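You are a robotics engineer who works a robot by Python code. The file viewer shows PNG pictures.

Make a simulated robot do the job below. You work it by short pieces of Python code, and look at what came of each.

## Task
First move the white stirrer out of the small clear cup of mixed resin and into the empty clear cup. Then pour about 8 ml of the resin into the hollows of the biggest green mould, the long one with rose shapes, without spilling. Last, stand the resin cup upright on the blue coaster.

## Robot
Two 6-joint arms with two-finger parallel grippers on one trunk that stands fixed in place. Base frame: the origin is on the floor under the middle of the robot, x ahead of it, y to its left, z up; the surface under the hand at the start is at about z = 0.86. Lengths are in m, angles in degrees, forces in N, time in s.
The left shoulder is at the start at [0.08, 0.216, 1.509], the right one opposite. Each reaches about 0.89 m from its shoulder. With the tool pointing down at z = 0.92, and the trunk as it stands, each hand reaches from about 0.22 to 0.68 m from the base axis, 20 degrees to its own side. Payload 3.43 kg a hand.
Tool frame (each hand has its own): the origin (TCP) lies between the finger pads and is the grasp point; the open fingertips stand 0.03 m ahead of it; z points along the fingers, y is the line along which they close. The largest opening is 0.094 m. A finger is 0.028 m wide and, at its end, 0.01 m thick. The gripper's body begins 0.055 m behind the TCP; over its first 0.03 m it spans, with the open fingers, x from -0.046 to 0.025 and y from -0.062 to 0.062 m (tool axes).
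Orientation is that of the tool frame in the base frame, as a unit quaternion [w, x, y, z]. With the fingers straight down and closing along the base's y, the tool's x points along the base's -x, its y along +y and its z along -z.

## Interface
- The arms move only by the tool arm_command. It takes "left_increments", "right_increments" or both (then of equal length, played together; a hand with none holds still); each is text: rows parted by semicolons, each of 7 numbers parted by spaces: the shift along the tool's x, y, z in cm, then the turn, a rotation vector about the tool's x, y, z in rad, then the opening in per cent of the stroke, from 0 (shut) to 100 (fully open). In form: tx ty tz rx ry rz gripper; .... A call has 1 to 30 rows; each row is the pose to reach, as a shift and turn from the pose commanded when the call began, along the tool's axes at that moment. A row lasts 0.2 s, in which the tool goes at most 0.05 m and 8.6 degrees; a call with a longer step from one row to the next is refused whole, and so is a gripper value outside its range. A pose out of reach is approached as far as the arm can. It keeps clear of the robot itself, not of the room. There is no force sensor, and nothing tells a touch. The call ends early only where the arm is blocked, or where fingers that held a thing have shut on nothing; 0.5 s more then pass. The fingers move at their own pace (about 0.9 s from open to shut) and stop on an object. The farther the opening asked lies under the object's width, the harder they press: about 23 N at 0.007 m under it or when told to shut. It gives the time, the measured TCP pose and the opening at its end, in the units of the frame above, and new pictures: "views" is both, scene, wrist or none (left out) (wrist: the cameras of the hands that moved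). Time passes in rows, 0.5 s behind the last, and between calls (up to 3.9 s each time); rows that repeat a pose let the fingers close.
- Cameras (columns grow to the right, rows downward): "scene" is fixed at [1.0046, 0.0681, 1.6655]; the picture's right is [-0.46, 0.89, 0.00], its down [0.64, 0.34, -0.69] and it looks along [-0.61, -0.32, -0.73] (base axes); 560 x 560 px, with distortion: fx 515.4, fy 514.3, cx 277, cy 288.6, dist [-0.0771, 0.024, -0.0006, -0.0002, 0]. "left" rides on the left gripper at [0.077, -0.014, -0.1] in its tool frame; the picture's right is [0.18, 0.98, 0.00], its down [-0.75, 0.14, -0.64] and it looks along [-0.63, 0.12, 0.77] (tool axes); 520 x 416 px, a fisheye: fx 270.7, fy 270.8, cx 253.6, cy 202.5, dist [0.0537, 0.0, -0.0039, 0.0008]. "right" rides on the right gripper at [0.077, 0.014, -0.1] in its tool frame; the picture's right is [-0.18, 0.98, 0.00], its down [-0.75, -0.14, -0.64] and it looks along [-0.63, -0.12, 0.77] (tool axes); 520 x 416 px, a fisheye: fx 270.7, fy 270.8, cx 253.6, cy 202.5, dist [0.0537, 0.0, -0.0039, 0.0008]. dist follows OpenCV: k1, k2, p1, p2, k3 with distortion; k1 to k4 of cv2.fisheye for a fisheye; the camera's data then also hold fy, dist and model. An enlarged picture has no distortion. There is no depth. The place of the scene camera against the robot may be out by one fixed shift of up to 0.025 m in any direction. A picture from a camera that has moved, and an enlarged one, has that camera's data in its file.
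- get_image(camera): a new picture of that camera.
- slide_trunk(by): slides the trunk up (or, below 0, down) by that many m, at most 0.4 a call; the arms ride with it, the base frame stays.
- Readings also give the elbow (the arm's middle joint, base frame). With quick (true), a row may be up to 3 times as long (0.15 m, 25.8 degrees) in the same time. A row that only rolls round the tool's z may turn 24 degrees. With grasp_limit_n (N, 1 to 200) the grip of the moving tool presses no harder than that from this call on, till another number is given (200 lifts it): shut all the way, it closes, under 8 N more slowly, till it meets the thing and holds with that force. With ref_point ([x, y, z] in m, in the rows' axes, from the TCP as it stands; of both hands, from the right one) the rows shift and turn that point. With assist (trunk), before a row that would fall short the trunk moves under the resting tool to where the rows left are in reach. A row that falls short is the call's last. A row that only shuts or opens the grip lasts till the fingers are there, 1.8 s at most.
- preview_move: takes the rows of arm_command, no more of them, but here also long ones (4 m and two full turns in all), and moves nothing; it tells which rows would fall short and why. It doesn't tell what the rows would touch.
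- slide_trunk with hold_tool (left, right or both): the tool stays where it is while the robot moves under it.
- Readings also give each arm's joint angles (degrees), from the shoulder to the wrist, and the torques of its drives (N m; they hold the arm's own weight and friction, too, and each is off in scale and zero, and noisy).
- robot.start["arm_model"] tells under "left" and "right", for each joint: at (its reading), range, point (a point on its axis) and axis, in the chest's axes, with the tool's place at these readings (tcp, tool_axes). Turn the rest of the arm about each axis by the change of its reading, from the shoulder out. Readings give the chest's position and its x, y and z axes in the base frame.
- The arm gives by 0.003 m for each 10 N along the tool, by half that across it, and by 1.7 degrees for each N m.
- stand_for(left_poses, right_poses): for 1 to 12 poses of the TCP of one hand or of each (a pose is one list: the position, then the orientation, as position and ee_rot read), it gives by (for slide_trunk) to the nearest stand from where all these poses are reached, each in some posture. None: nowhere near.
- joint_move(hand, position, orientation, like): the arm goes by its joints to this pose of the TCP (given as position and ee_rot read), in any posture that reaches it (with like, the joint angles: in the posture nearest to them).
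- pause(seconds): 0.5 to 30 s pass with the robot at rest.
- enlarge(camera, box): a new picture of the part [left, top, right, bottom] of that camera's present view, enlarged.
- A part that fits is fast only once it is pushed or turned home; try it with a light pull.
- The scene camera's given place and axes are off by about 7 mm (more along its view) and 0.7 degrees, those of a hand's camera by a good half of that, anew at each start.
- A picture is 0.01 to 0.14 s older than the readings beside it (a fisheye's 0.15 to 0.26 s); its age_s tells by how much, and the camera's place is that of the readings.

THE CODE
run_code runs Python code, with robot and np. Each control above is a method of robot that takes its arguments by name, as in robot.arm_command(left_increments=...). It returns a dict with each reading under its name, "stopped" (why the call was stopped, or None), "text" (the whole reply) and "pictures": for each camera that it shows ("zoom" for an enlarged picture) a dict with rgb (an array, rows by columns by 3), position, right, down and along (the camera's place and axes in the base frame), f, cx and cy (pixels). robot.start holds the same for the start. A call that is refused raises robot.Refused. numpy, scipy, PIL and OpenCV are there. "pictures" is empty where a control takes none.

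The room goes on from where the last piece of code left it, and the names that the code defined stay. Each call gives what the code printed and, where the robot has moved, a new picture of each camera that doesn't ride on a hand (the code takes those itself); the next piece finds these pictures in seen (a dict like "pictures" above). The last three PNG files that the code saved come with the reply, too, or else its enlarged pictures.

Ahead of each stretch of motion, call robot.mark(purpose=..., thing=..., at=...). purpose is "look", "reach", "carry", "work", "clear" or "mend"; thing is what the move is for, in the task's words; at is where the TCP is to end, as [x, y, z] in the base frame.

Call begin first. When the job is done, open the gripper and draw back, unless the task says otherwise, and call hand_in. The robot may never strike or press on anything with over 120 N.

Request:
begin()

```text
The code runs in /workdir/runs/start0.
t: 0.0
left_position: [0.5321, -0.0079, 1.0926]
left_ee_rot: [-0.001, 0.0, 1.0, 0.0]
left_opening: 0.0942
left_joint angles: [-26.3, 27.1, 0.0, 86.6, 0.0, -113.7, 26.3]
left_joint torques: [0.55, 14.62, -0.45, 7.57, -0.1, 0.15, -0.03]
left_elbow: [0.2568, 0.1299, 1.2007]
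right_position: [0.3051, -0.7933, 1.161]
right_ee_rot: [0.0, -0.001, 1.0, 0.0]
right_opening: 0.094
right_joint angles: [68.7, 51.1, 0.0, 55.8, 0.0, -106.9, -68.7]
right_joint torques: [-1.14, 14.68, 0.55, 6.34, -0.11, -0.01, 0.07]
right_elbow: [0.1904, -0.4994, 1.3121]
trunk travel left (down, up): [-0.84, 0.0]
chest position: [0.0006, -0.0008, 1.5092]
chest axes: [[1.0, 0.0, -0.0002], [0.0, 1.0, 0.0002], [0.0002, -0.0002, 1.0]]
at 0 s; pictures: scene
```

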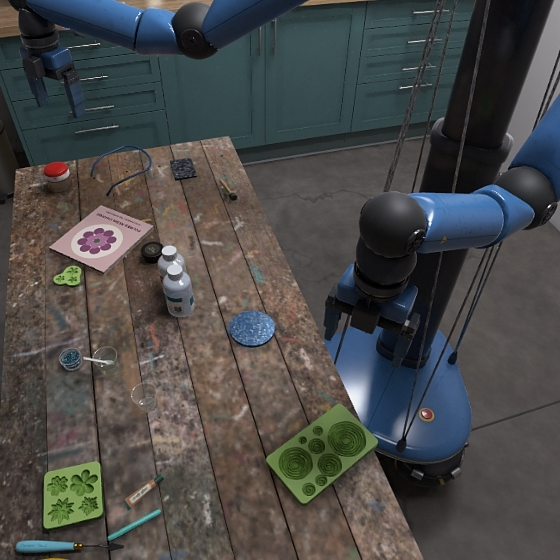

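```python
from PIL import Image
print(robot.start.keys())
print(robot.start['arm_model'])
for k,v in robot.start['pictures']['scene'].items():
    if k!='rgb': print(k,v)
z1=robot.enlarge(camera='scene',box=[45,320,185,430])
print(z1['text'])
Image.fromarray(z1['pictures']['zoom']['rgb']).save('a.png')
z2=robot.enlarge(camera='scene',box=[250,385,390,525])
Image.fromarray(z2['pictures']['zoom']['rgb']).save('b.png')
l0=robot.get_image(camera='left')
print(l0['text'])
Image.fromarray(l0['pictures']['left']['rgb']).resize((1040,832),Image.LANCZOS).save('c.png')
for k,v in z1['pictures']['zoom'].items():
    print(k,v if k!='rgb' else v.shape)
```

```text
dict_keys(['stopped', 'text', 't', 'left_position', 'left_ee_rot', 'left_opening', 'left_joint angles', 'left_joint torques', 'left_elbow', 'right_position', 'right_ee_rot', 'right_opening', 'right_joint angles', 'right_joint torques', 'right_elbow', 'trunk travel left (down, up)', 'chest position', 'chest axes', 'pictures', 'arm_model'])
{'left': {'at': [-26.27, 27.07, 0.0, 86.62, 0.0, -113.7, 26.27], 'range': [[-107.0, 107.0], [-66.0, 124.0], [0.0, 0.0], [2.0, 147.0], [-164.0, 164.0], [-115.0, 115.0], [-172.0, 172.0]], 'point': [[0.0797, 0.2159, 0.1021], [0.0797, 0.2159, 0.0002], [0.1241, 0.194, -0.0966], [0.2572, 0.1283, -0.3057], [0.354, 0.0805, -0.2987], [0.5313, -0.007, -0.2118], [0.5313, -0.007, -0.2818]], 'axis': [[-0.0002, 0.0002, 1.0], [-0.4426, -0.8967, 0.0001], [0.0, 0.0, 0.0], [-0.4426, -0.8967, 0.0001], [-0.8211, 0.4052, -0.4021], [-0.4425, -0.8967, 0.0], [-0.0002, 0.0001, 1.0]], 'slides': [False, False, False, False, False, False, False], 'tcp': [0.5313, -0.007, -0.4168], 'tool_axes': [[-1.0, 0.0, -0.0002], [0.0, 1.0, -0.0001], [0.0002, -0.0001, -1.0]]}, 'right': {'at': [68.67, 51.12, 0.0, 55.81, -0.01, -106.94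, -68.67], 'range': [[-107.0, 107.0], [-66.0, 124.0], [0.0, 0.0], [2.0, 147.0], [-164.0, 164.0], [-115.0, 115.0], [-172.0, 172.0]], 'point': [[0.0797, -0.2153, 0.1021], [0.0797, -0.2153, 0.0003], [0.1105, -0.2942, -0.068], [0.1908, -0.4998, -0.1983], [0.2301, -0.6004, -0.2041], [0.3052, -0.7929, -0.1412], [0.3052, -0.7929, -0.2112]], 'axis': [[0.0002, -0.0002, -1.0], [-0.9315, -0.3637, -0.0001], [0.0, 0.0, 0.0], [-0.9315, -0.3637, -0.0001], [0.3479, -0.891, 0.2916], [-0.9315, -0.3637, 0.0], [0.0001, -0.0002, -1.0]], 'slides': [False, False, False, False, False, False, False], 'tcp': [0.3052, -0.7929, -0.3462], 'tool_axes': [[-1.0, 0.0001, -0.0001], [0.0001, 1.0, -0.0002], [0.0001, -0.0002, -1.0]]}}
position [1.0046 0.0681 1.6655]
right [-0.4638  0.8859  0.    ]
down [ 0.6439  0.3371 -0.6868]
along [-0.6084 -0.3186 -0.7269]
f 515.4
cx 277.0
cy 288.6
fy 514.3
dist [-0.0771  0.024  -0.0006 -0.0002  0.    ]
model radial
age_s 0.101
3.87 times; it has an f, cx and cy of its own
taken
position [1.0046 0.0681 1.6655]
right [-0.4638  0.8859  0.    ]
down [ 0.6439  0.3371 -0.6868]
along [-0.6084 -0.3186 -0.7269]
f 1996.0
cx 917.1
cy -61.6
age_s 0.101
rgb (560, 560, 3)
at 0 s; pictures: a.png, b.png, c.png
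```

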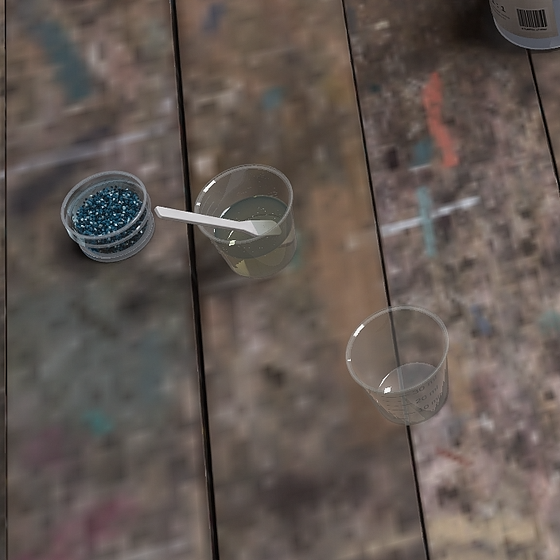

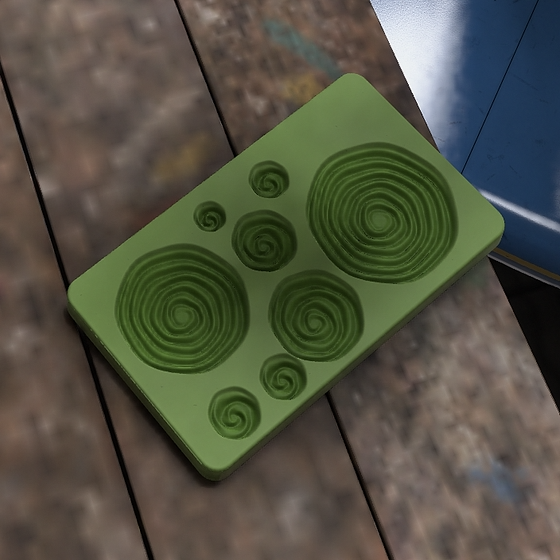

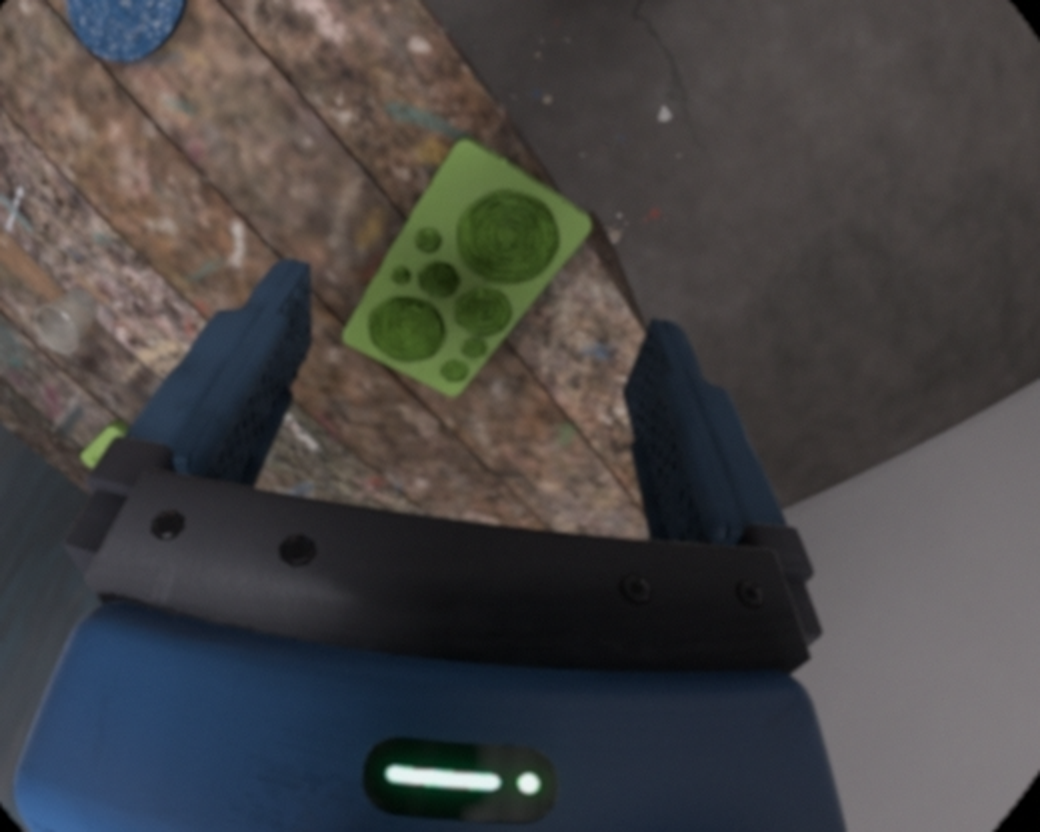

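```python
import cv2
from scipy.spatial.transform import Rotation as Rot
def ray(p,u,v):
    f=p['f']; fy=p.get('fy',f)
    K=np.array([[f,0,p['cx']],[0,fy,p['cy']],[0,0,1.]])
    pt=np.array([[[u,v]]],float)
    if 'dist' in p and p['dist'] is not None:
        d=np.array(p['dist'],float)
        if len(d)==4: x,y=cv2.fisheye.undistortPoints(pt,K,d)[0,0]
        else: x,y=cv2.undistortPoints(pt,K,d)[0,0]
    else: x,y=(u-p['cx'])/f,(v-p['cy'])/fy
    r=x*np.array(p['right'])+y*np.array(p['down'])+np.array(p['along'])
    return np.array(p['position']),r/np.linalg.norm(r)
def onz(p,u,v,z):
    o,r=ray(p,u,v); return o+r*(z-o[2])/r[2]
def proj(p,X):
    X=np.atleast_2d(np.array(X,float))
    Rm=np.array([p['right'],p['down'],p['along']])
    Xc=(X-p['position'])@Rm.T
    f=p['f']; fy=p.get('fy',f)
    K=np.array([[f,0,p['cx']],[0,fy,p['cy']],[0,0,1.]])
    if 'dist' in p and p['dist'] is not None:
        d=np.array(p['dist'],float)
        if len(d)==4: return cv2.fisheye.projectPoints(Xc.reshape(-1,1,3),np.zeros(3),np.zeros(3),K,d)[0].reshape(-1,2)
        return cv2.projectPoints(Xc,np.zeros(3),np.zeros(3),K,d)[0].reshape(-1,2)
    return np.c_[f*Xc[:,0]/Xc[:,2]+p['cx'],fy*Xc[:,1]/Xc[:,2]+p['cy']]
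def tri(obs):
    A=np.zeros((3,3));b=np.zeros(3);rs=[]
    for p,u,v in obs:
        o,r=ray(p,u,v);M=np.eye(3)-np.outer(r,r);A+=M;b+=M@o;rs.append((o,M))
    X=np.linalg.solve(A,b)
    return X,[np.linalg.norm(M@(X-o)) for o,M in rs]
np.set_printoptions(precision=4,suppress=True,linewidth=150)
Z1=z1['pictures']['zoom'];Z2=z2['pictures']['zoom'];L0=l0['pictures']['left'];S0=robot.start['pictures']['scene']
for a,b in [((381,218),(507,236)),((181,315),(407,328)),((315,320),(483,312)),((263,245),(438,280)),((233,418),(454,371)),((348,73),(465,139)),((68,292),(342,338)),((212,472),(455,397))]:
    print(tri([(Z2,*a),(L0,(b[0]+.5)/2-.5,(b[1]+.5)/2-.5)]))
Z3=robot.enlarge(camera='scene',box=[70,325,130,385])['pictures']['zoom']
Z4=robot.enlarge(camera='scene',box=[115,370,175,430])['pictures']['zoom']
R0=robot.get_image(camera='right')['pictures']['right']
def sv(p,n,s=2):
    im=Image.fromarray(p['rgb'] if isinstance(p,dict) else p); im.resize((int(im.width*s),int(im.height*s)),Image.LANCZOS).save(n)
sv(Z3,'a.png');sv(Z4,'b.png');sv(R0,'c.png')
print(onz(Z1,262,250,.86),onz(Z1,414,394,.86),onz(S0,252,328,.86),onz(Z1,115,228,.86),onz(S0,181,305,.86))
```

```text
(array([ 0.5884, -0.0068,  0.8615]), [np.float64(0.009752801235738165), np.float64(0.009752801235738202)])
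(array([ 0.6696, -0.0646,  0.8618]), [np.float64(0.009152288045591638), np.float64(0.009152288045591648)])
(array([ 0.6456, -0.0133,  0.8649]), [np.float64(0.009842555611670026), np.float64(0.00984255561167007)])
(array([ 0.6261, -0.0467,  0.8645]), [np.float64(0.009352883089533396), np.float64(0.00935288308953338)])
(array([ 0.6992, -0.0264,  0.8657]), [np.float64(0.009391145613710496), np.float64(0.009391145613710501)])
(array([ 0.5302, -0.0451,  0.8623]), [np.float64(0.011816114203945197), np.float64(0.0118161142039452)])
(array([ 0.6845, -0.1115,  0.864 ]), [np.float64(0.008309542501681935), np.float64(0.008309542501682006)])
(array([ 0.7227, -0.0235,  0.8675]), [np.float64(0.010316134846578576), np.float64(0.010316134846578607)])
[ 0.6611 -0.4695  0.86  ] [ 0.6906 -0.3557  0.86  ] [ 0.4502 -0.2788  0.86  ] [ 0.6844 -0.5417  0.86  ] [ 0.4655 -0.441   0.86  ]
at 0 s; pictures: a.png, b.png, c.png
```

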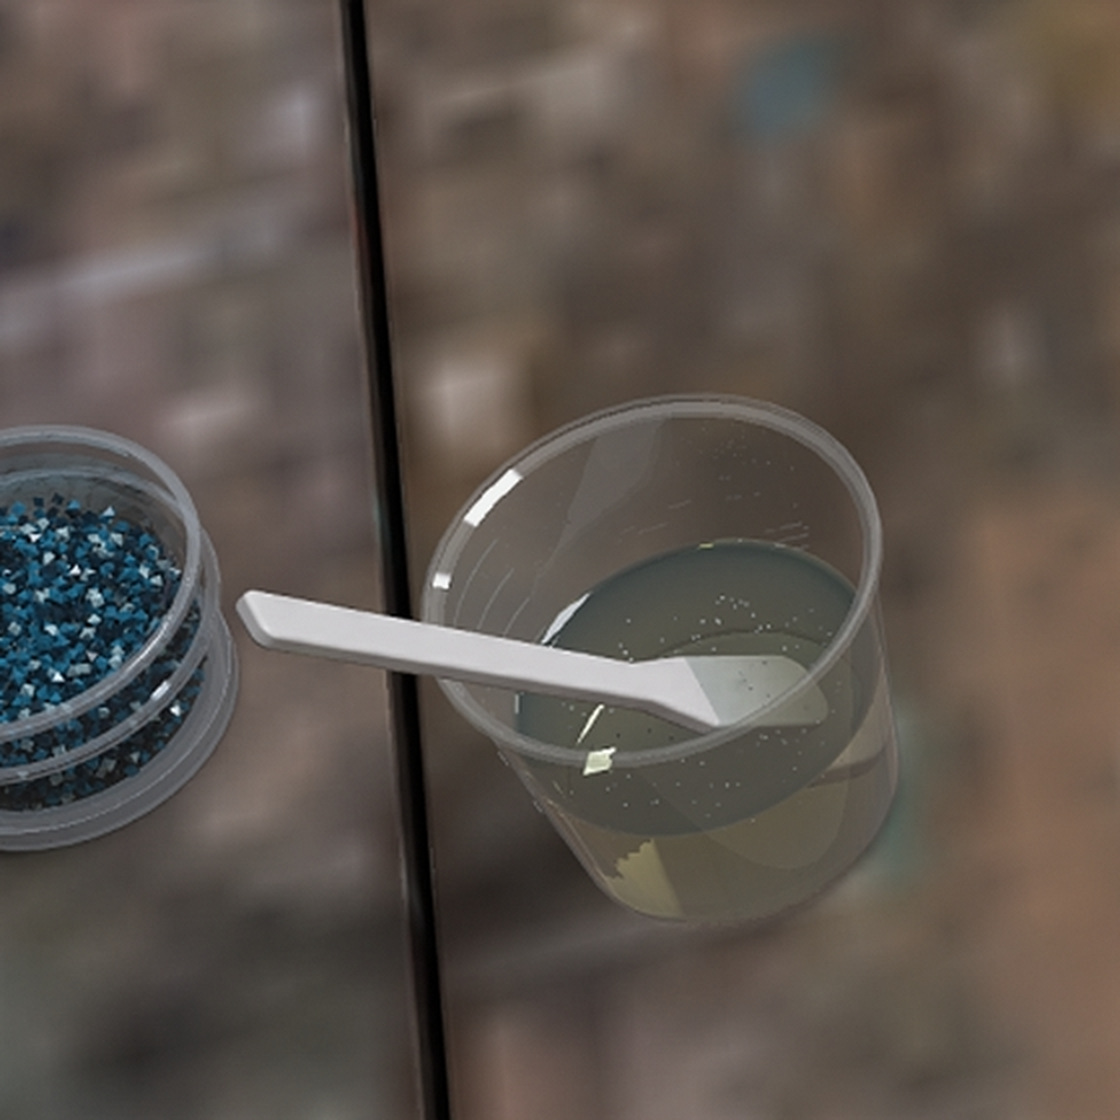

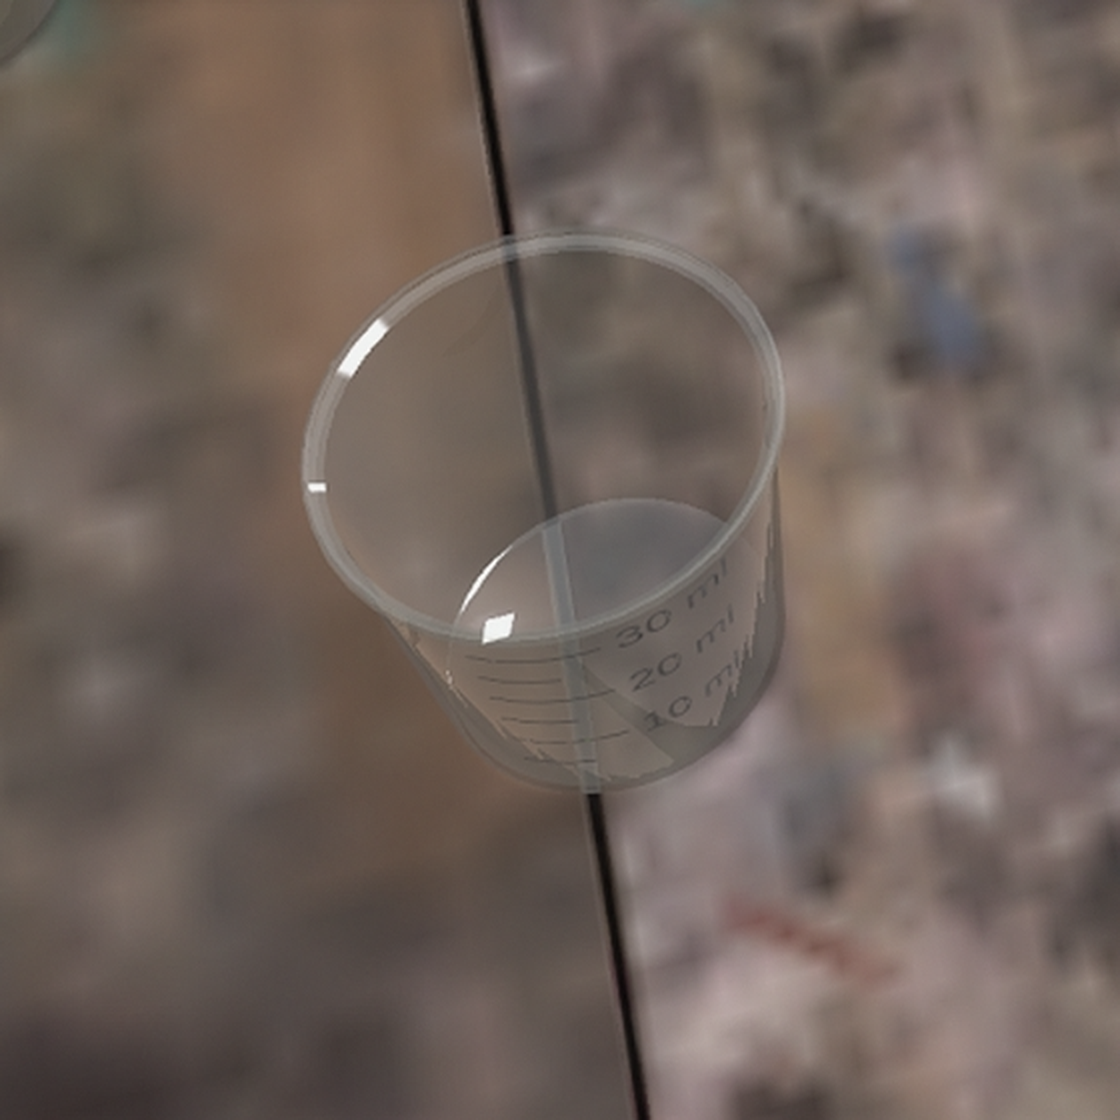

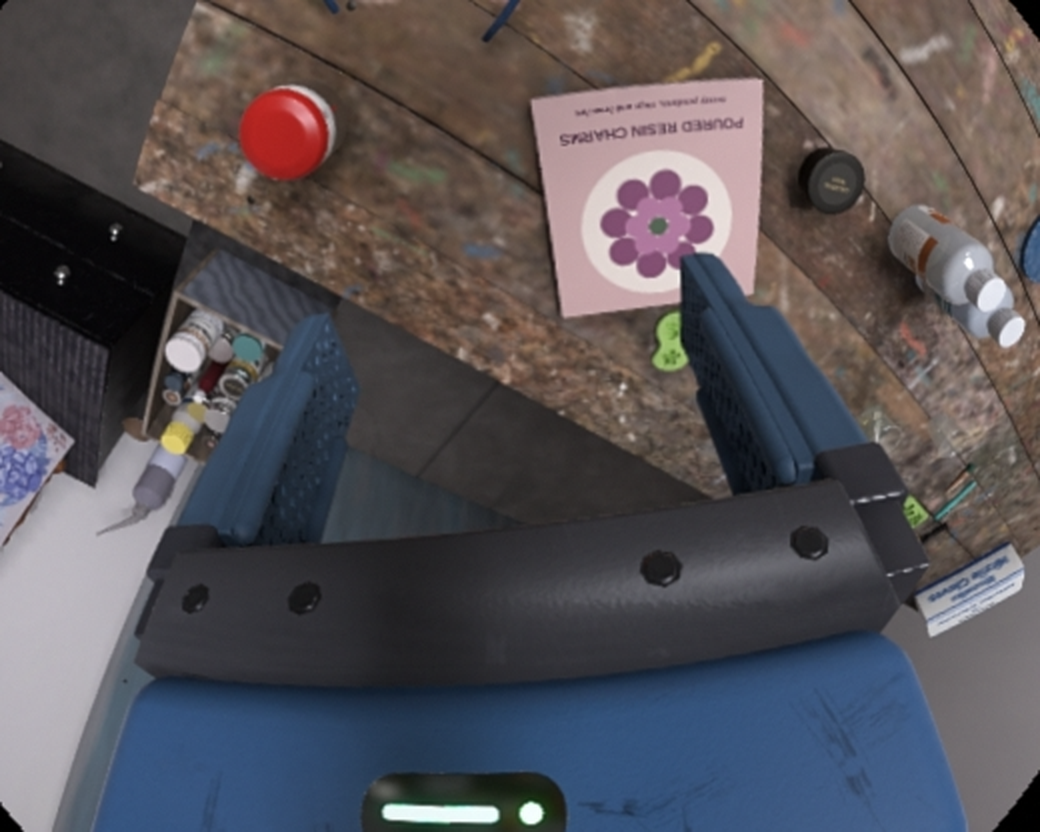

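```python
def zoom(cam,box):
    return robot.enlarge(camera=cam,box=[int(b) for b in box])['pictures']['zoom']
ST=[]
for x in range(0,421,105):
    for y in range(130,460,100):
        if x>=315 and y<330: continue
        if x>=420: continue
        ST.append(zoom('scene',[x,y,x+130,y+130]))
LT=[zoom('left',b) for b in [[0,0,160,128],[120,0,280,128],[150,60,330,204],[0,100,160,228],[150,140,330,280]]]
RT=[zoom('right',b) for b in [[60,0,220,128],[180,0,340,128],[250,30,410,158],[360,0,520,128],[360,100,520,228],[220,110,380,238]]]
def ortho(pics,z,x0=0.1,x1=1.0,y0=-1.25,y1=0.25,res=0.001):
    xs=np.arange(x1,x0,-res); ys=np.arange(y1,y0,-res)
    X,Y=np.meshgrid(xs,ys,indexing='ij')
    P=np.stack([X,Y,np.full_like(X,z)],-1).reshape(-1,3)
    out=np.zeros(X.shape+(3,),np.uint8)
    for p in pics:
        uv=proj(p,P).reshape(X.shape+(2,)).astype(np.float32)
        h,w=p['rgb'].shape[:2]
        d=((P-p['position'])@p['along']).reshape(X.shape)
        m=(uv[...,0]>=0)&(uv[...,0]<w-1)&(uv[...,1]>=0)&(uv[...,1]<h-1)&(d>0)
        im=cv2.remap(p['rgb'],uv[...,0],uv[...,1],cv2.INTER_LINEAR)
        out[m]=im[m]
    return out
OS=ortho(ST,.86);OL=ortho(LT,.86);OR=ortho(RT,.86)
sv(OS,'a.png',1);sv(np.maximum(OL,OR),'b.png',1)
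GL=zoom('scene',[315,270,425,380]);GR=zoom('scene',[5,20,115,130])
sv(np.hstack([GL['rgb'],GR['rgb']]),'c.png',1.5)
```

```text
at 0 s; pictures: a.png, b.png, c.png
```

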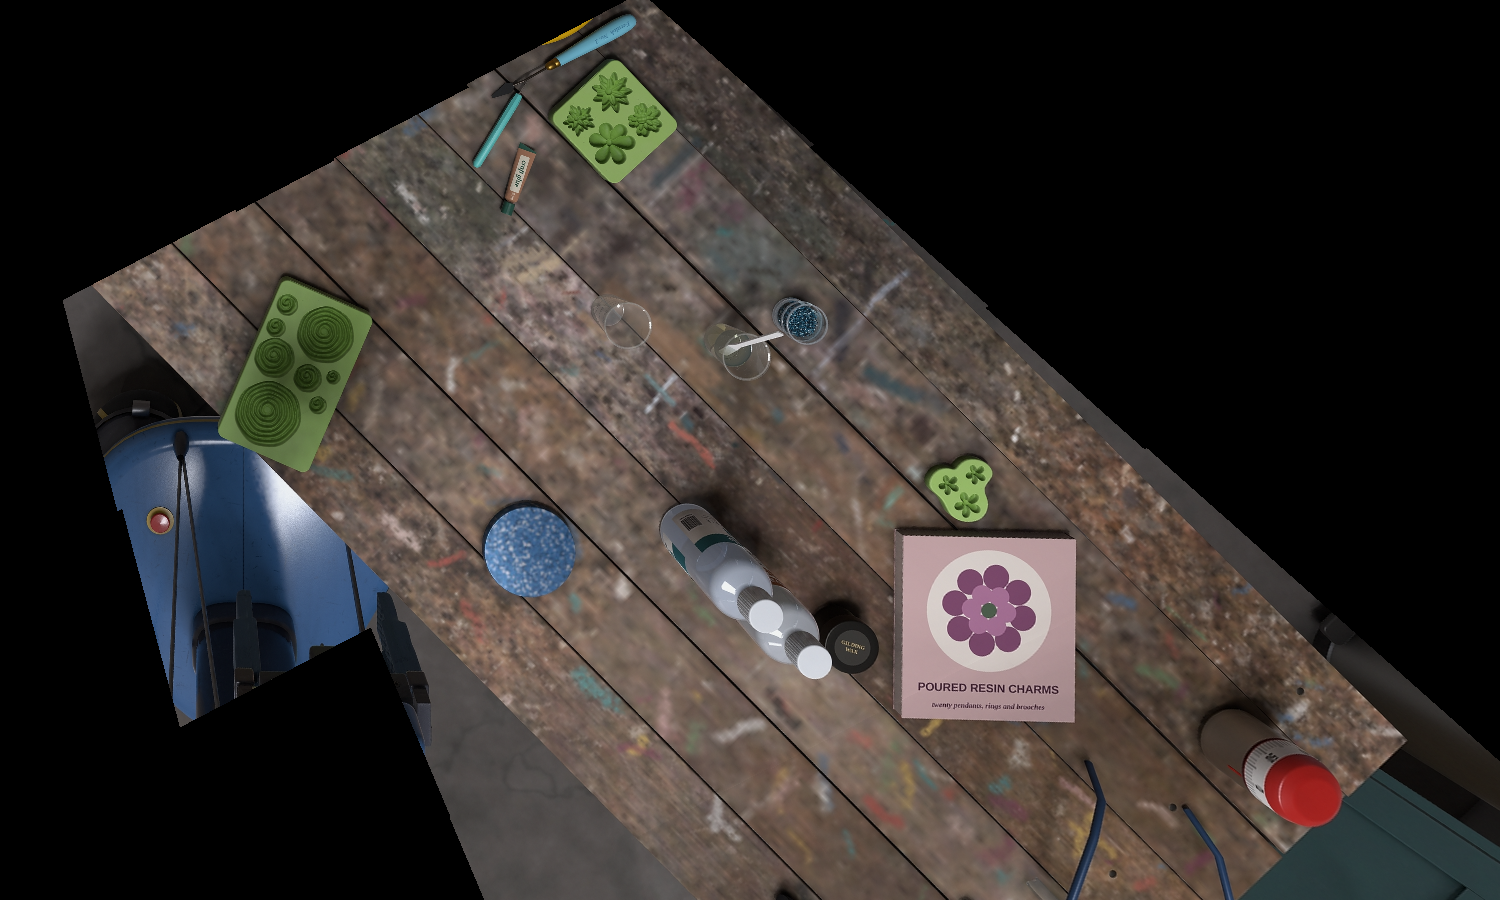

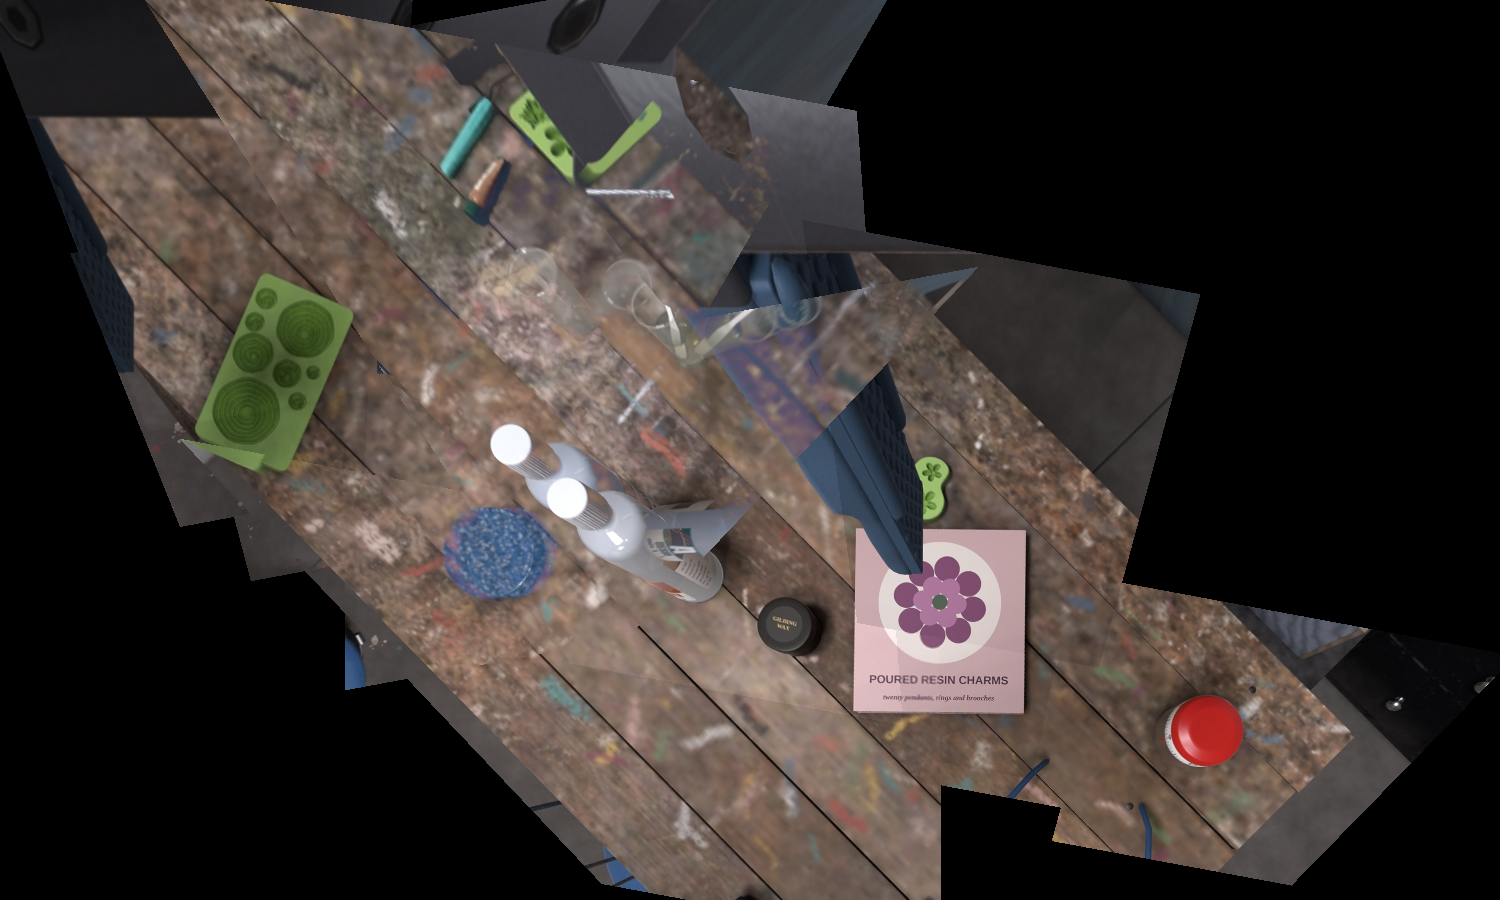

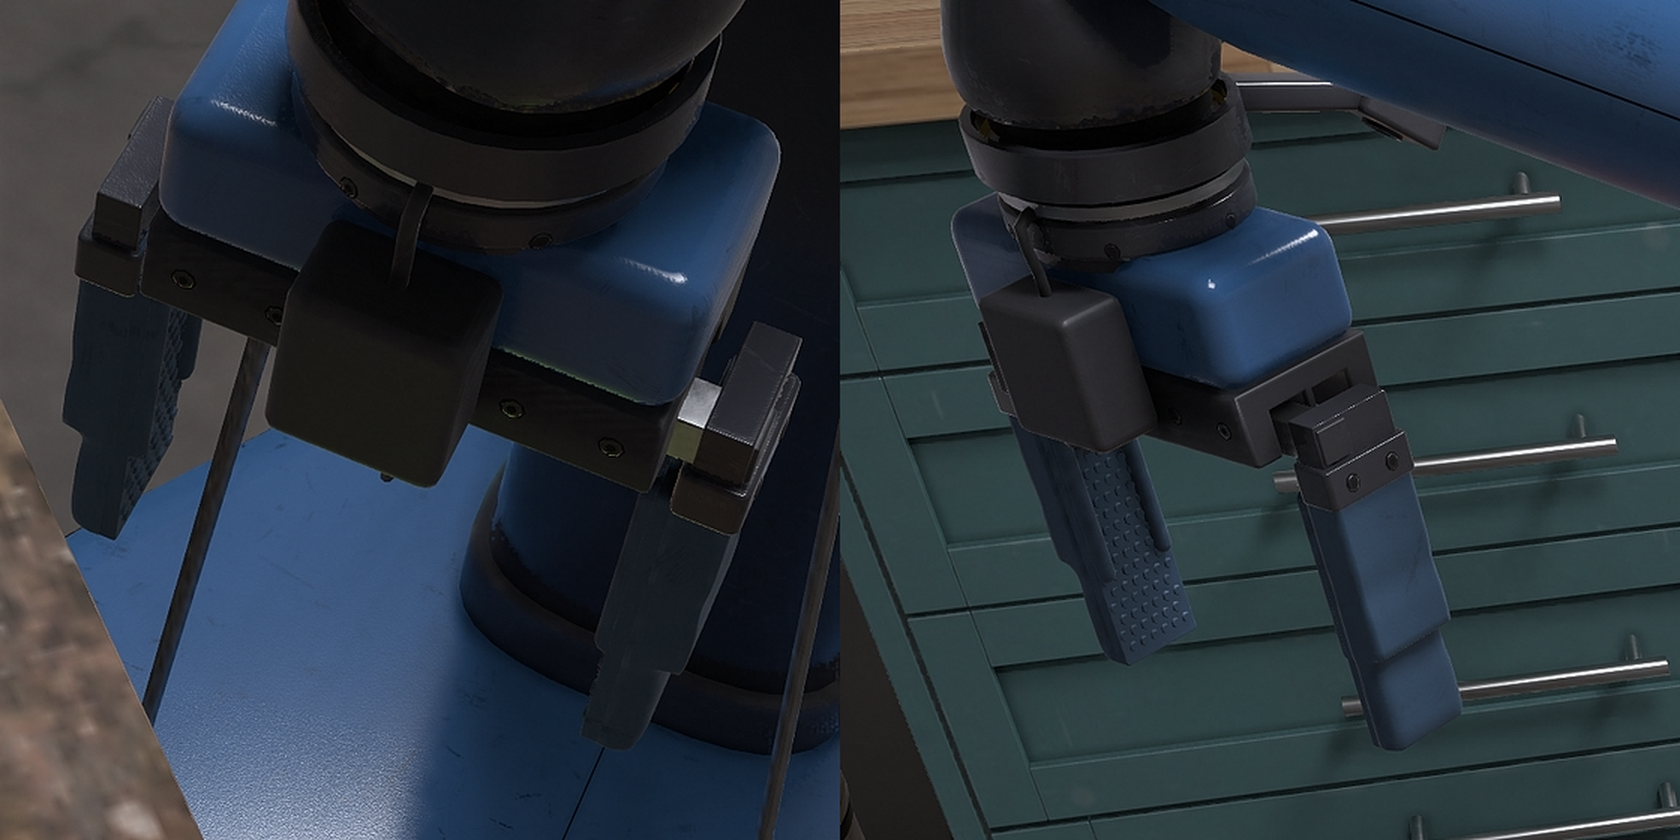

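```python
from scipy.optimize import least_squares
def hp(im):
    g=cv2.cvtColor(im,cv2.COLOR_RGB2GRAY).astype(np.float32)
    g=np.log(g+10)
    return cv2.GaussianBlur(g,(0,0),1.2)-cv2.GaussianBlur(g,(0,0),8)
def match(A,B,w=22,s=60,step=22,thr=0.6):
    a,b=hp(A),hp(B);out=[]
    va=(A.sum(2)>0);vb=(B.sum(2)>0)
    for i in range(w,A.shape[0]-w,step):
        for j in range(w,A.shape[1]-w,step):
            if not va[i-w:i+w+1,j-w:j+w+1].all(): continue
            i0,j0=max(i-w-s,0),max(j-w-s,0)
            sub=b[i0:i+w+s+1,j0:j+w+s+1]
            if not vb[i0:i+w+s+1,j0:j+w+s+1].any(): continue
            t=a[i-w:i+w+1,j-w:j+w+1]
            if sub.shape[0]<=t.shape[0]+2 or sub.shape[1]<=t.shape[1]+2: continue
            r=cv2.matchTemplate(sub,t,cv2.TM_CCOEFF_NORMED)
            _,m,_,(x,y)=cv2.minMaxLoc(r)
            if m<thr or x in(0,r.shape[1]-1) or y in (0,r.shape[0]-1): continue
            r2=r.copy();r2[max(y-5,0):y+6,max(x-5,0):x+6]=-1
            if r2.max()>m-0.15: continue
            dx=.5*(r[y,x-1]-r[y,x+1])/(r[y,x-1]-2*m+r[y,x+1]);dy=.5*(r[y-1,x]-r[y+1,x])/(r[y-1,x]-2*m+r[y+1,x])
            out.append((i,j,i0+y+dy+w,j0+x+dx+w,m))
    return np.array(out)
def o2w(i,j,z=.86,x1=1.0,y1=.25,res=.001): return np.array([x1-i*res,y1-j*res,z])
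mSL=match(OS,OL);mSR=match(OS,OR)
print(len(mSL),len(mSR))
vis=OS.copy()
for m,c in((mSL,(255,0,0)),(mSR,(0,255,255))):
    for i,j,k,l,_ in m:
        cv2.circle(vis,(int(j),int(i)),3,c,-1);cv2.line(vis,(int(j),int(i)),(int(l),int(k)),c,1)
sv(vis,'a.png',1)
def pose(r,h):
    q=r[h+'_ee_rot'];return np.array(r[h+'_position']),Rot.from_quat([q[1],q[2],q[3],q[0]]).as_matrix()
def fingerpts(r,h):
    p,Rm=pose(r,h);o=r[h+'_opening']/2
    return np.array([p+Rm@np.array([x,s*(o+t),.03]) for s in(-1,1) for x in(-.014,.014) for t in (0,.01)])
def draw(p,X,s=1.5,c=(255,0,0),im=None,r=2):
    if im is None: im=cv2.resize(p['rgb'],None,fx=s,fy=s,interpolation=cv2.INTER_CUBIC)
    for u,v in proj(p,X):
        if abs(u)<5000 and abs(v)<5000: cv2.circle(im,(int(round((u+.5)*s-.5)),int(round((v+.5)*s-.5))),r,c,-1)
    return im
g=lambda im:(255*(im/255.)**.55).astype(np.uint8)
sv(g(np.hstack([draw(GL,fingerpts(robot.start,'left')),draw(GR,fingerpts(robot.start,'right'))])),'b.png',1)
FR1=zoom('right',[110,140,210,220]);FR2=zoom('right',[310,110,410,190]);FL1=zoom('left',[90,110,190,190]);FL2=zoom('left',[290,140,390,220])
sv(g(np.vstack([np.hstack([draw(FR1,fingerpts(robot.start,'right')),draw(FR2,fingerpts(robot.start,'right'))]),np.hstack([draw(FL1,fingerpts(robot.start,'left')),draw(FL2,fingerpts(robot.start,'left'))])])),'c.png',1)
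```

```text
333 450
at 0 s; pictures: a.png, b.png, c.png
```

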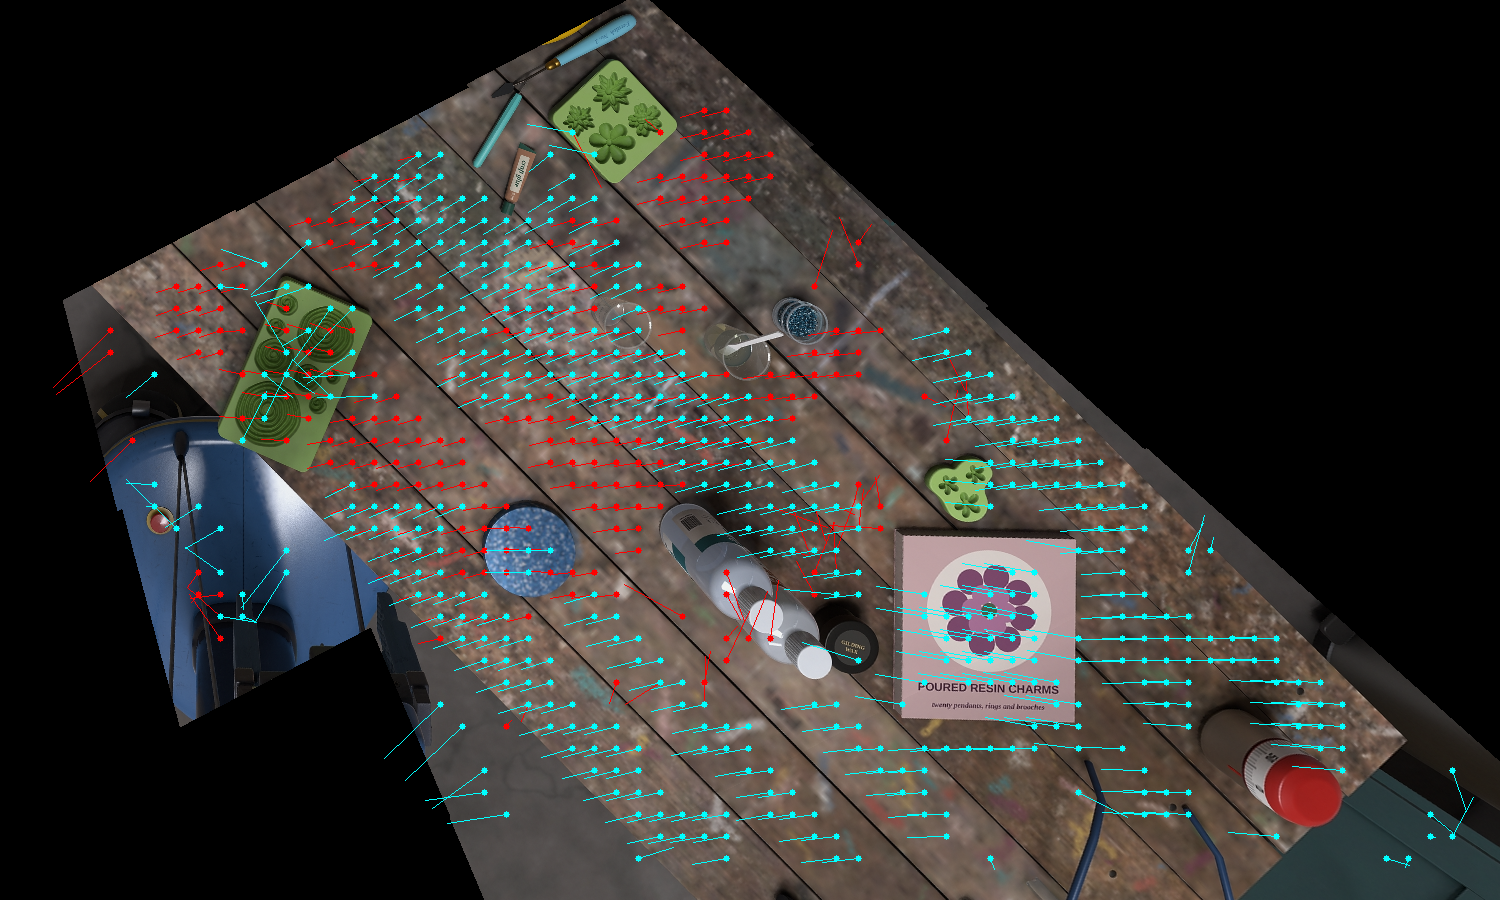

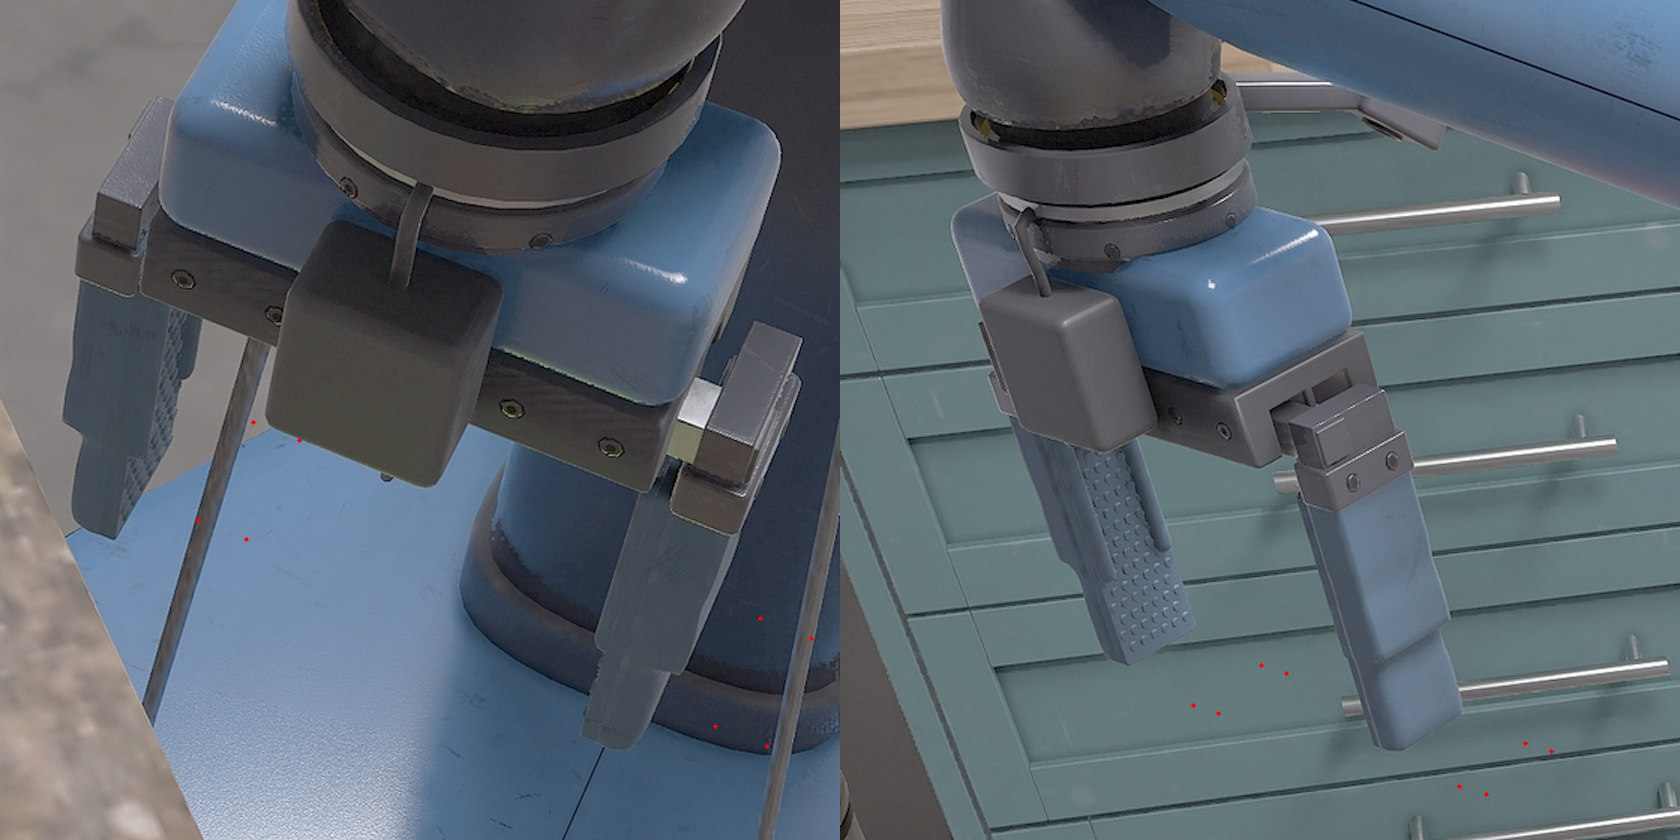

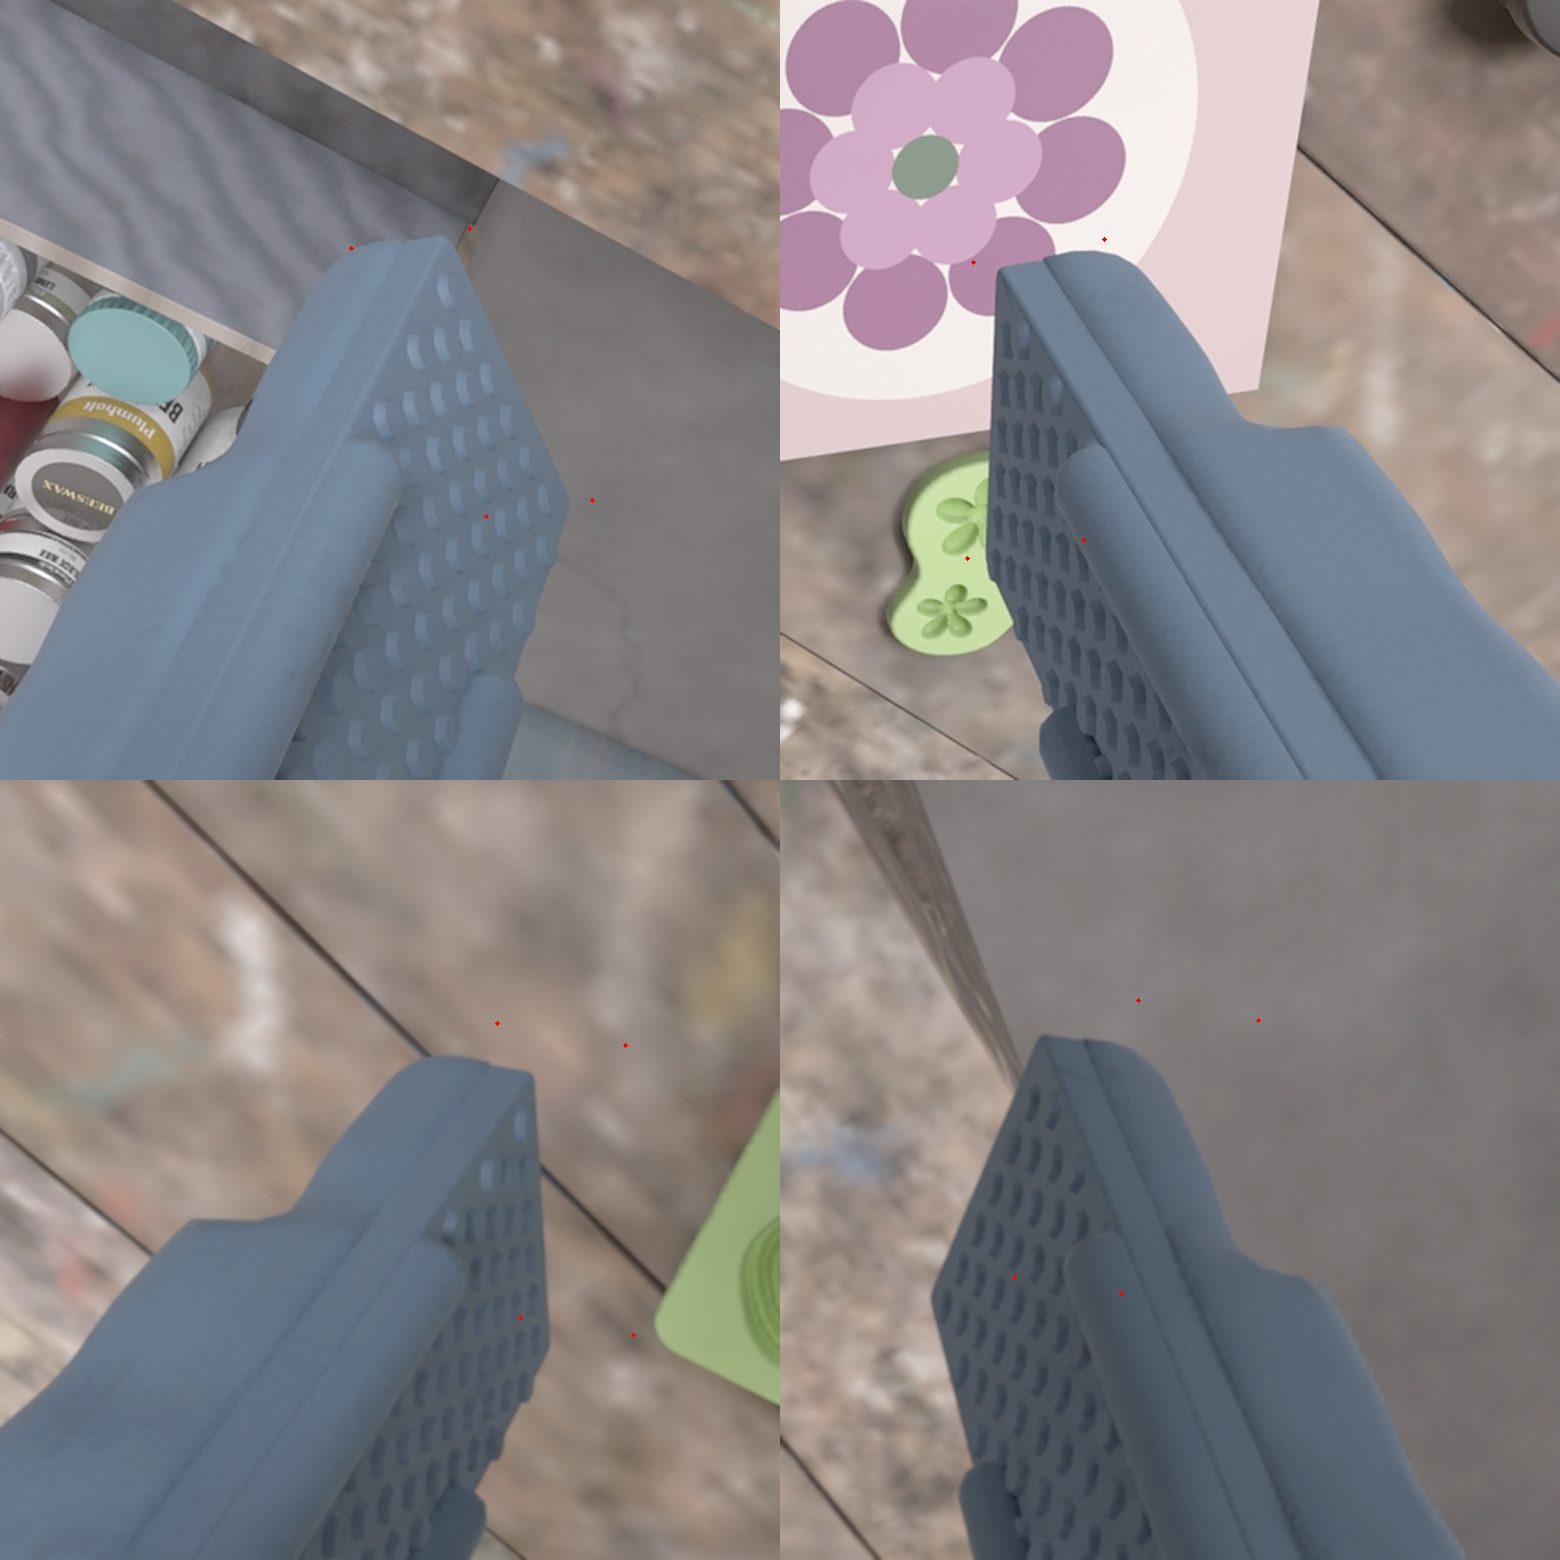

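```python
def corr(p,c):
    q=dict(p);Rm=np.array([p['right'],p['down'],p['along']]).T
    U,_,Vt=np.linalg.svd(Rm);Rm=U@Vt
    q['position']=np.array(p['position'])+Rm@c[:3]
    R2=Rm@Rot.from_rotvec(c[3:6]).as_matrix()
    q['right'],q['down'],q['along']=R2.T
    return q
def camray(p,X): # world points under pic p's pose -> unit rays in cam frame
    Rm=np.array([p['right'],p['down'],p['along']]);d=(X-p['position'])@Rm.T
    return d/np.linalg.norm(d,axis=1,keepdims=True)
def hit(p,rays,z):
    Rm=np.array([p['right'],p['down'],p['along']]);d=rays@Rm
    return p['position']+d*((z-p['position'][2])/d[:,2])[:,None]
mask=np.zeros(OS.shape[:2],np.uint8)
cv2.fillPoly(mask,[np.array([(120,290),(630,20),(1380,740),(1230,895),(720,895)])],1)
for poly in [[(270,250),(400,305),(320,500),(190,440)],[(870,505),(1100,515),(1100,745),(870,745)],[(460,480),(600,480),(600,620),(460,620)],[(640,480),(730,480),(900,620),(880,700),(780,700),(640,560)],[(450,170),(520,40),(640,20),(700,130),(610,210),(500,230)],[(900,440),(1015,440),(1015,540),(900,540)]]:
    cv2.fillPoly(mask,[np.array(poly)],0)
def mk(m,pa,ca,pb,cb):
    m=m[[mask[int(i),int(j)]>0 for i,j in m[:,:2]]]
    return (pa,ca,camray(pa,np.array([o2w(i,j) for i,j in m[:,:2]])),pb,cb,camray(pb,np.array([o2w(i,j) for i,j in m[:,2:4]])))
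PAIRS=[mk(mSL,S0,'scene',L0,'left'),mk(mSR,S0,'scene',R0,'right')]
us=lambda u,v,s=1.5:((u+.5)/s-.5,(v+.5)/s-.5)
st=robot.start
FOBS=[(FR1,'right',st,'right',1,-1,us(443,236)),(FR1,'right',st,'right',-1,-1,us(570,499)),(FR2,'right',st,'right',1,1,us(219,268)),(FR2,'right',st,'right',-1,1,us(207,556)),
(FL1,'left',st,'left',1,-1,us(533,293)),(FL1,'left',st,'left',-1,-1,us(549,572)),(FL2,'left',st,'left',1,1,us(263,255)),(FL2,'left',st,'left',-1,1,us(151,518)),
(GL,'scene',st,'left',-1,-1,us(115,540)),(GL,'scene',st,'left',-1,1,us(582,737)),(GR,'scene',st,'right',-1,-1,us(289,666)),(GR,'scene',st,'right',1,-1,us(356,626)),(GR,'scene',st,'right',-1,1,us(534,744))]
def unpack(x): return {'scene':x[:6],'left':x[6:12],'right':x[12:18]},x[18],x[19:22]
def resid(x,parts=False):
    C,zt,fg=unpack(x);out=[]
    for pa,ca,ra,pb,cb,rb in PAIRS:
        d=(hit(corr(pa,C[ca]),ra,zt)-hit(corr(pb,C[cb]),rb,zt))[:,:2]
        out.append(d.ravel()/0.001)
    fo=[]
    for p,c,r,h,sx,sy,uv in FOBS:
        P,Rm=pose(r,h);X=P+Rm@np.array([sx*fg[0],sy*(r[h+'_opening']/2+fg[1]),fg[2]])
        q=corr(p,C[c]);dist=np.linalg.norm(X-q['position'])
        fo.append((proj(q,X)[0]-uv)*dist/q['f']/0.0004)
    out.append(np.concatenate(fo))
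    out.append(np.r_[x[:3]/.02,x[3:6]/.012,x[6:9]/.004,x[9:12]/.007,x[12:15]/.004,x[15:18]/.007,(fg-[.014,0,.03])/[.001,.002,.001]])
    return out if parts else np.concatenate(out)
x0=np.r_[np.zeros(18),.86,.014,0,.03]
s=least_squares(resid,x0,loss='soft_l1',f_scale=2,x_scale=.01);s=least_squares(resid,s.x,loss='cauchy',f_scale=1.5,x_scale=.01)
XC=s.x;C,ZT,FG=unpack(XC);print(C,ZT,FG)
for r in resid(XC,True): print(len(r),np.median(abs(r)), r if len(r)<40 else '')
```

```text
{'scene': array([ 0.0142, -0.0078, -0.002 , -0.011 ,  0.012 , -0.0122]), 'left': array([ 0.0075, -0.0021, -0.001 ,  0.0003, -0.0003, -0.0038]), 'right': array([-0.0002, -0.0016,  0.0027, -0.0085,  0.0029, -0.001 ])} 0.8596147142320553 [0.0136 0.0006 0.0298]
484 0.20490896988323293 
620 0.15606719615146591 
26 0.702000773434163 [ 0.8533 -1.0189  0.4174  0.1167 -1.2495 -1.4678 -0.8724 -0.3516 -0.7984  0.6476 -0.4676  0.3751  0.6553  0.4434  0.7487  0.8571  0.767  -1.8453
  0.022  -3.2598 -0.648  -0.2114  0.0054  0.9323  0.049   1.095 ]
21 0.39869881482485753 [ 0.7122 -0.3891 -0.0979 -0.9193  0.9978 -1.02    1.8869 -0.516  -0.2414  0.0446 -0.037  -0.5479 -0.057  -0.3987  0.6854 -1.2182  0.4175 -0.1436
 -0.3681  0.3168 -0.1838]
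at 0 s; pictures: none, as the robot has not moved
```

```python
cS=lambda p:corr(p,C['scene']);cL=lambda p:corr(p,C['left']);cR=lambda p:corr(p,C['right'])
cup0=onz(cS(Z3),372,388,ZT);print(cup0,onz(cS(Z4),309,322,ZT))
def zoom_at(cam,X,half,base=None):
    if base is None: base=robot.get_image(camera=cam)['pictures'][cam]
    u,v=proj(corr(base,C[cam]),X)[0];H,W=base['rgb'].shape[:2]
    u=np.clip(u,half,W-half);v=np.clip(v,half,H-half)
    return zoom(cam,[round(u-half),round(v-half),round(u+half),round(v+half)])
ZL=zoom_at('left',cup0+[0,0,.03],35,L0);ZR=zoom_at('right',cup0+[0,0,.03],35,R0)
print(proj(cL(L0),cup0),proj(cR(R0),cup0))
sv(ZL,'a.png');sv(ZR,'b.png')
OS2=ortho([cS(p) for p in ST],ZT)
sv(OS2,'c.png',1)
```

```text
[ 0.6522 -0.441   0.8596] [ 0.6825 -0.3285  0.8596]
[[ -8.5273 131.6455]] [[434.1854 208.1548]]
at 0 s; pictures: a.png, b.png, c.png
```

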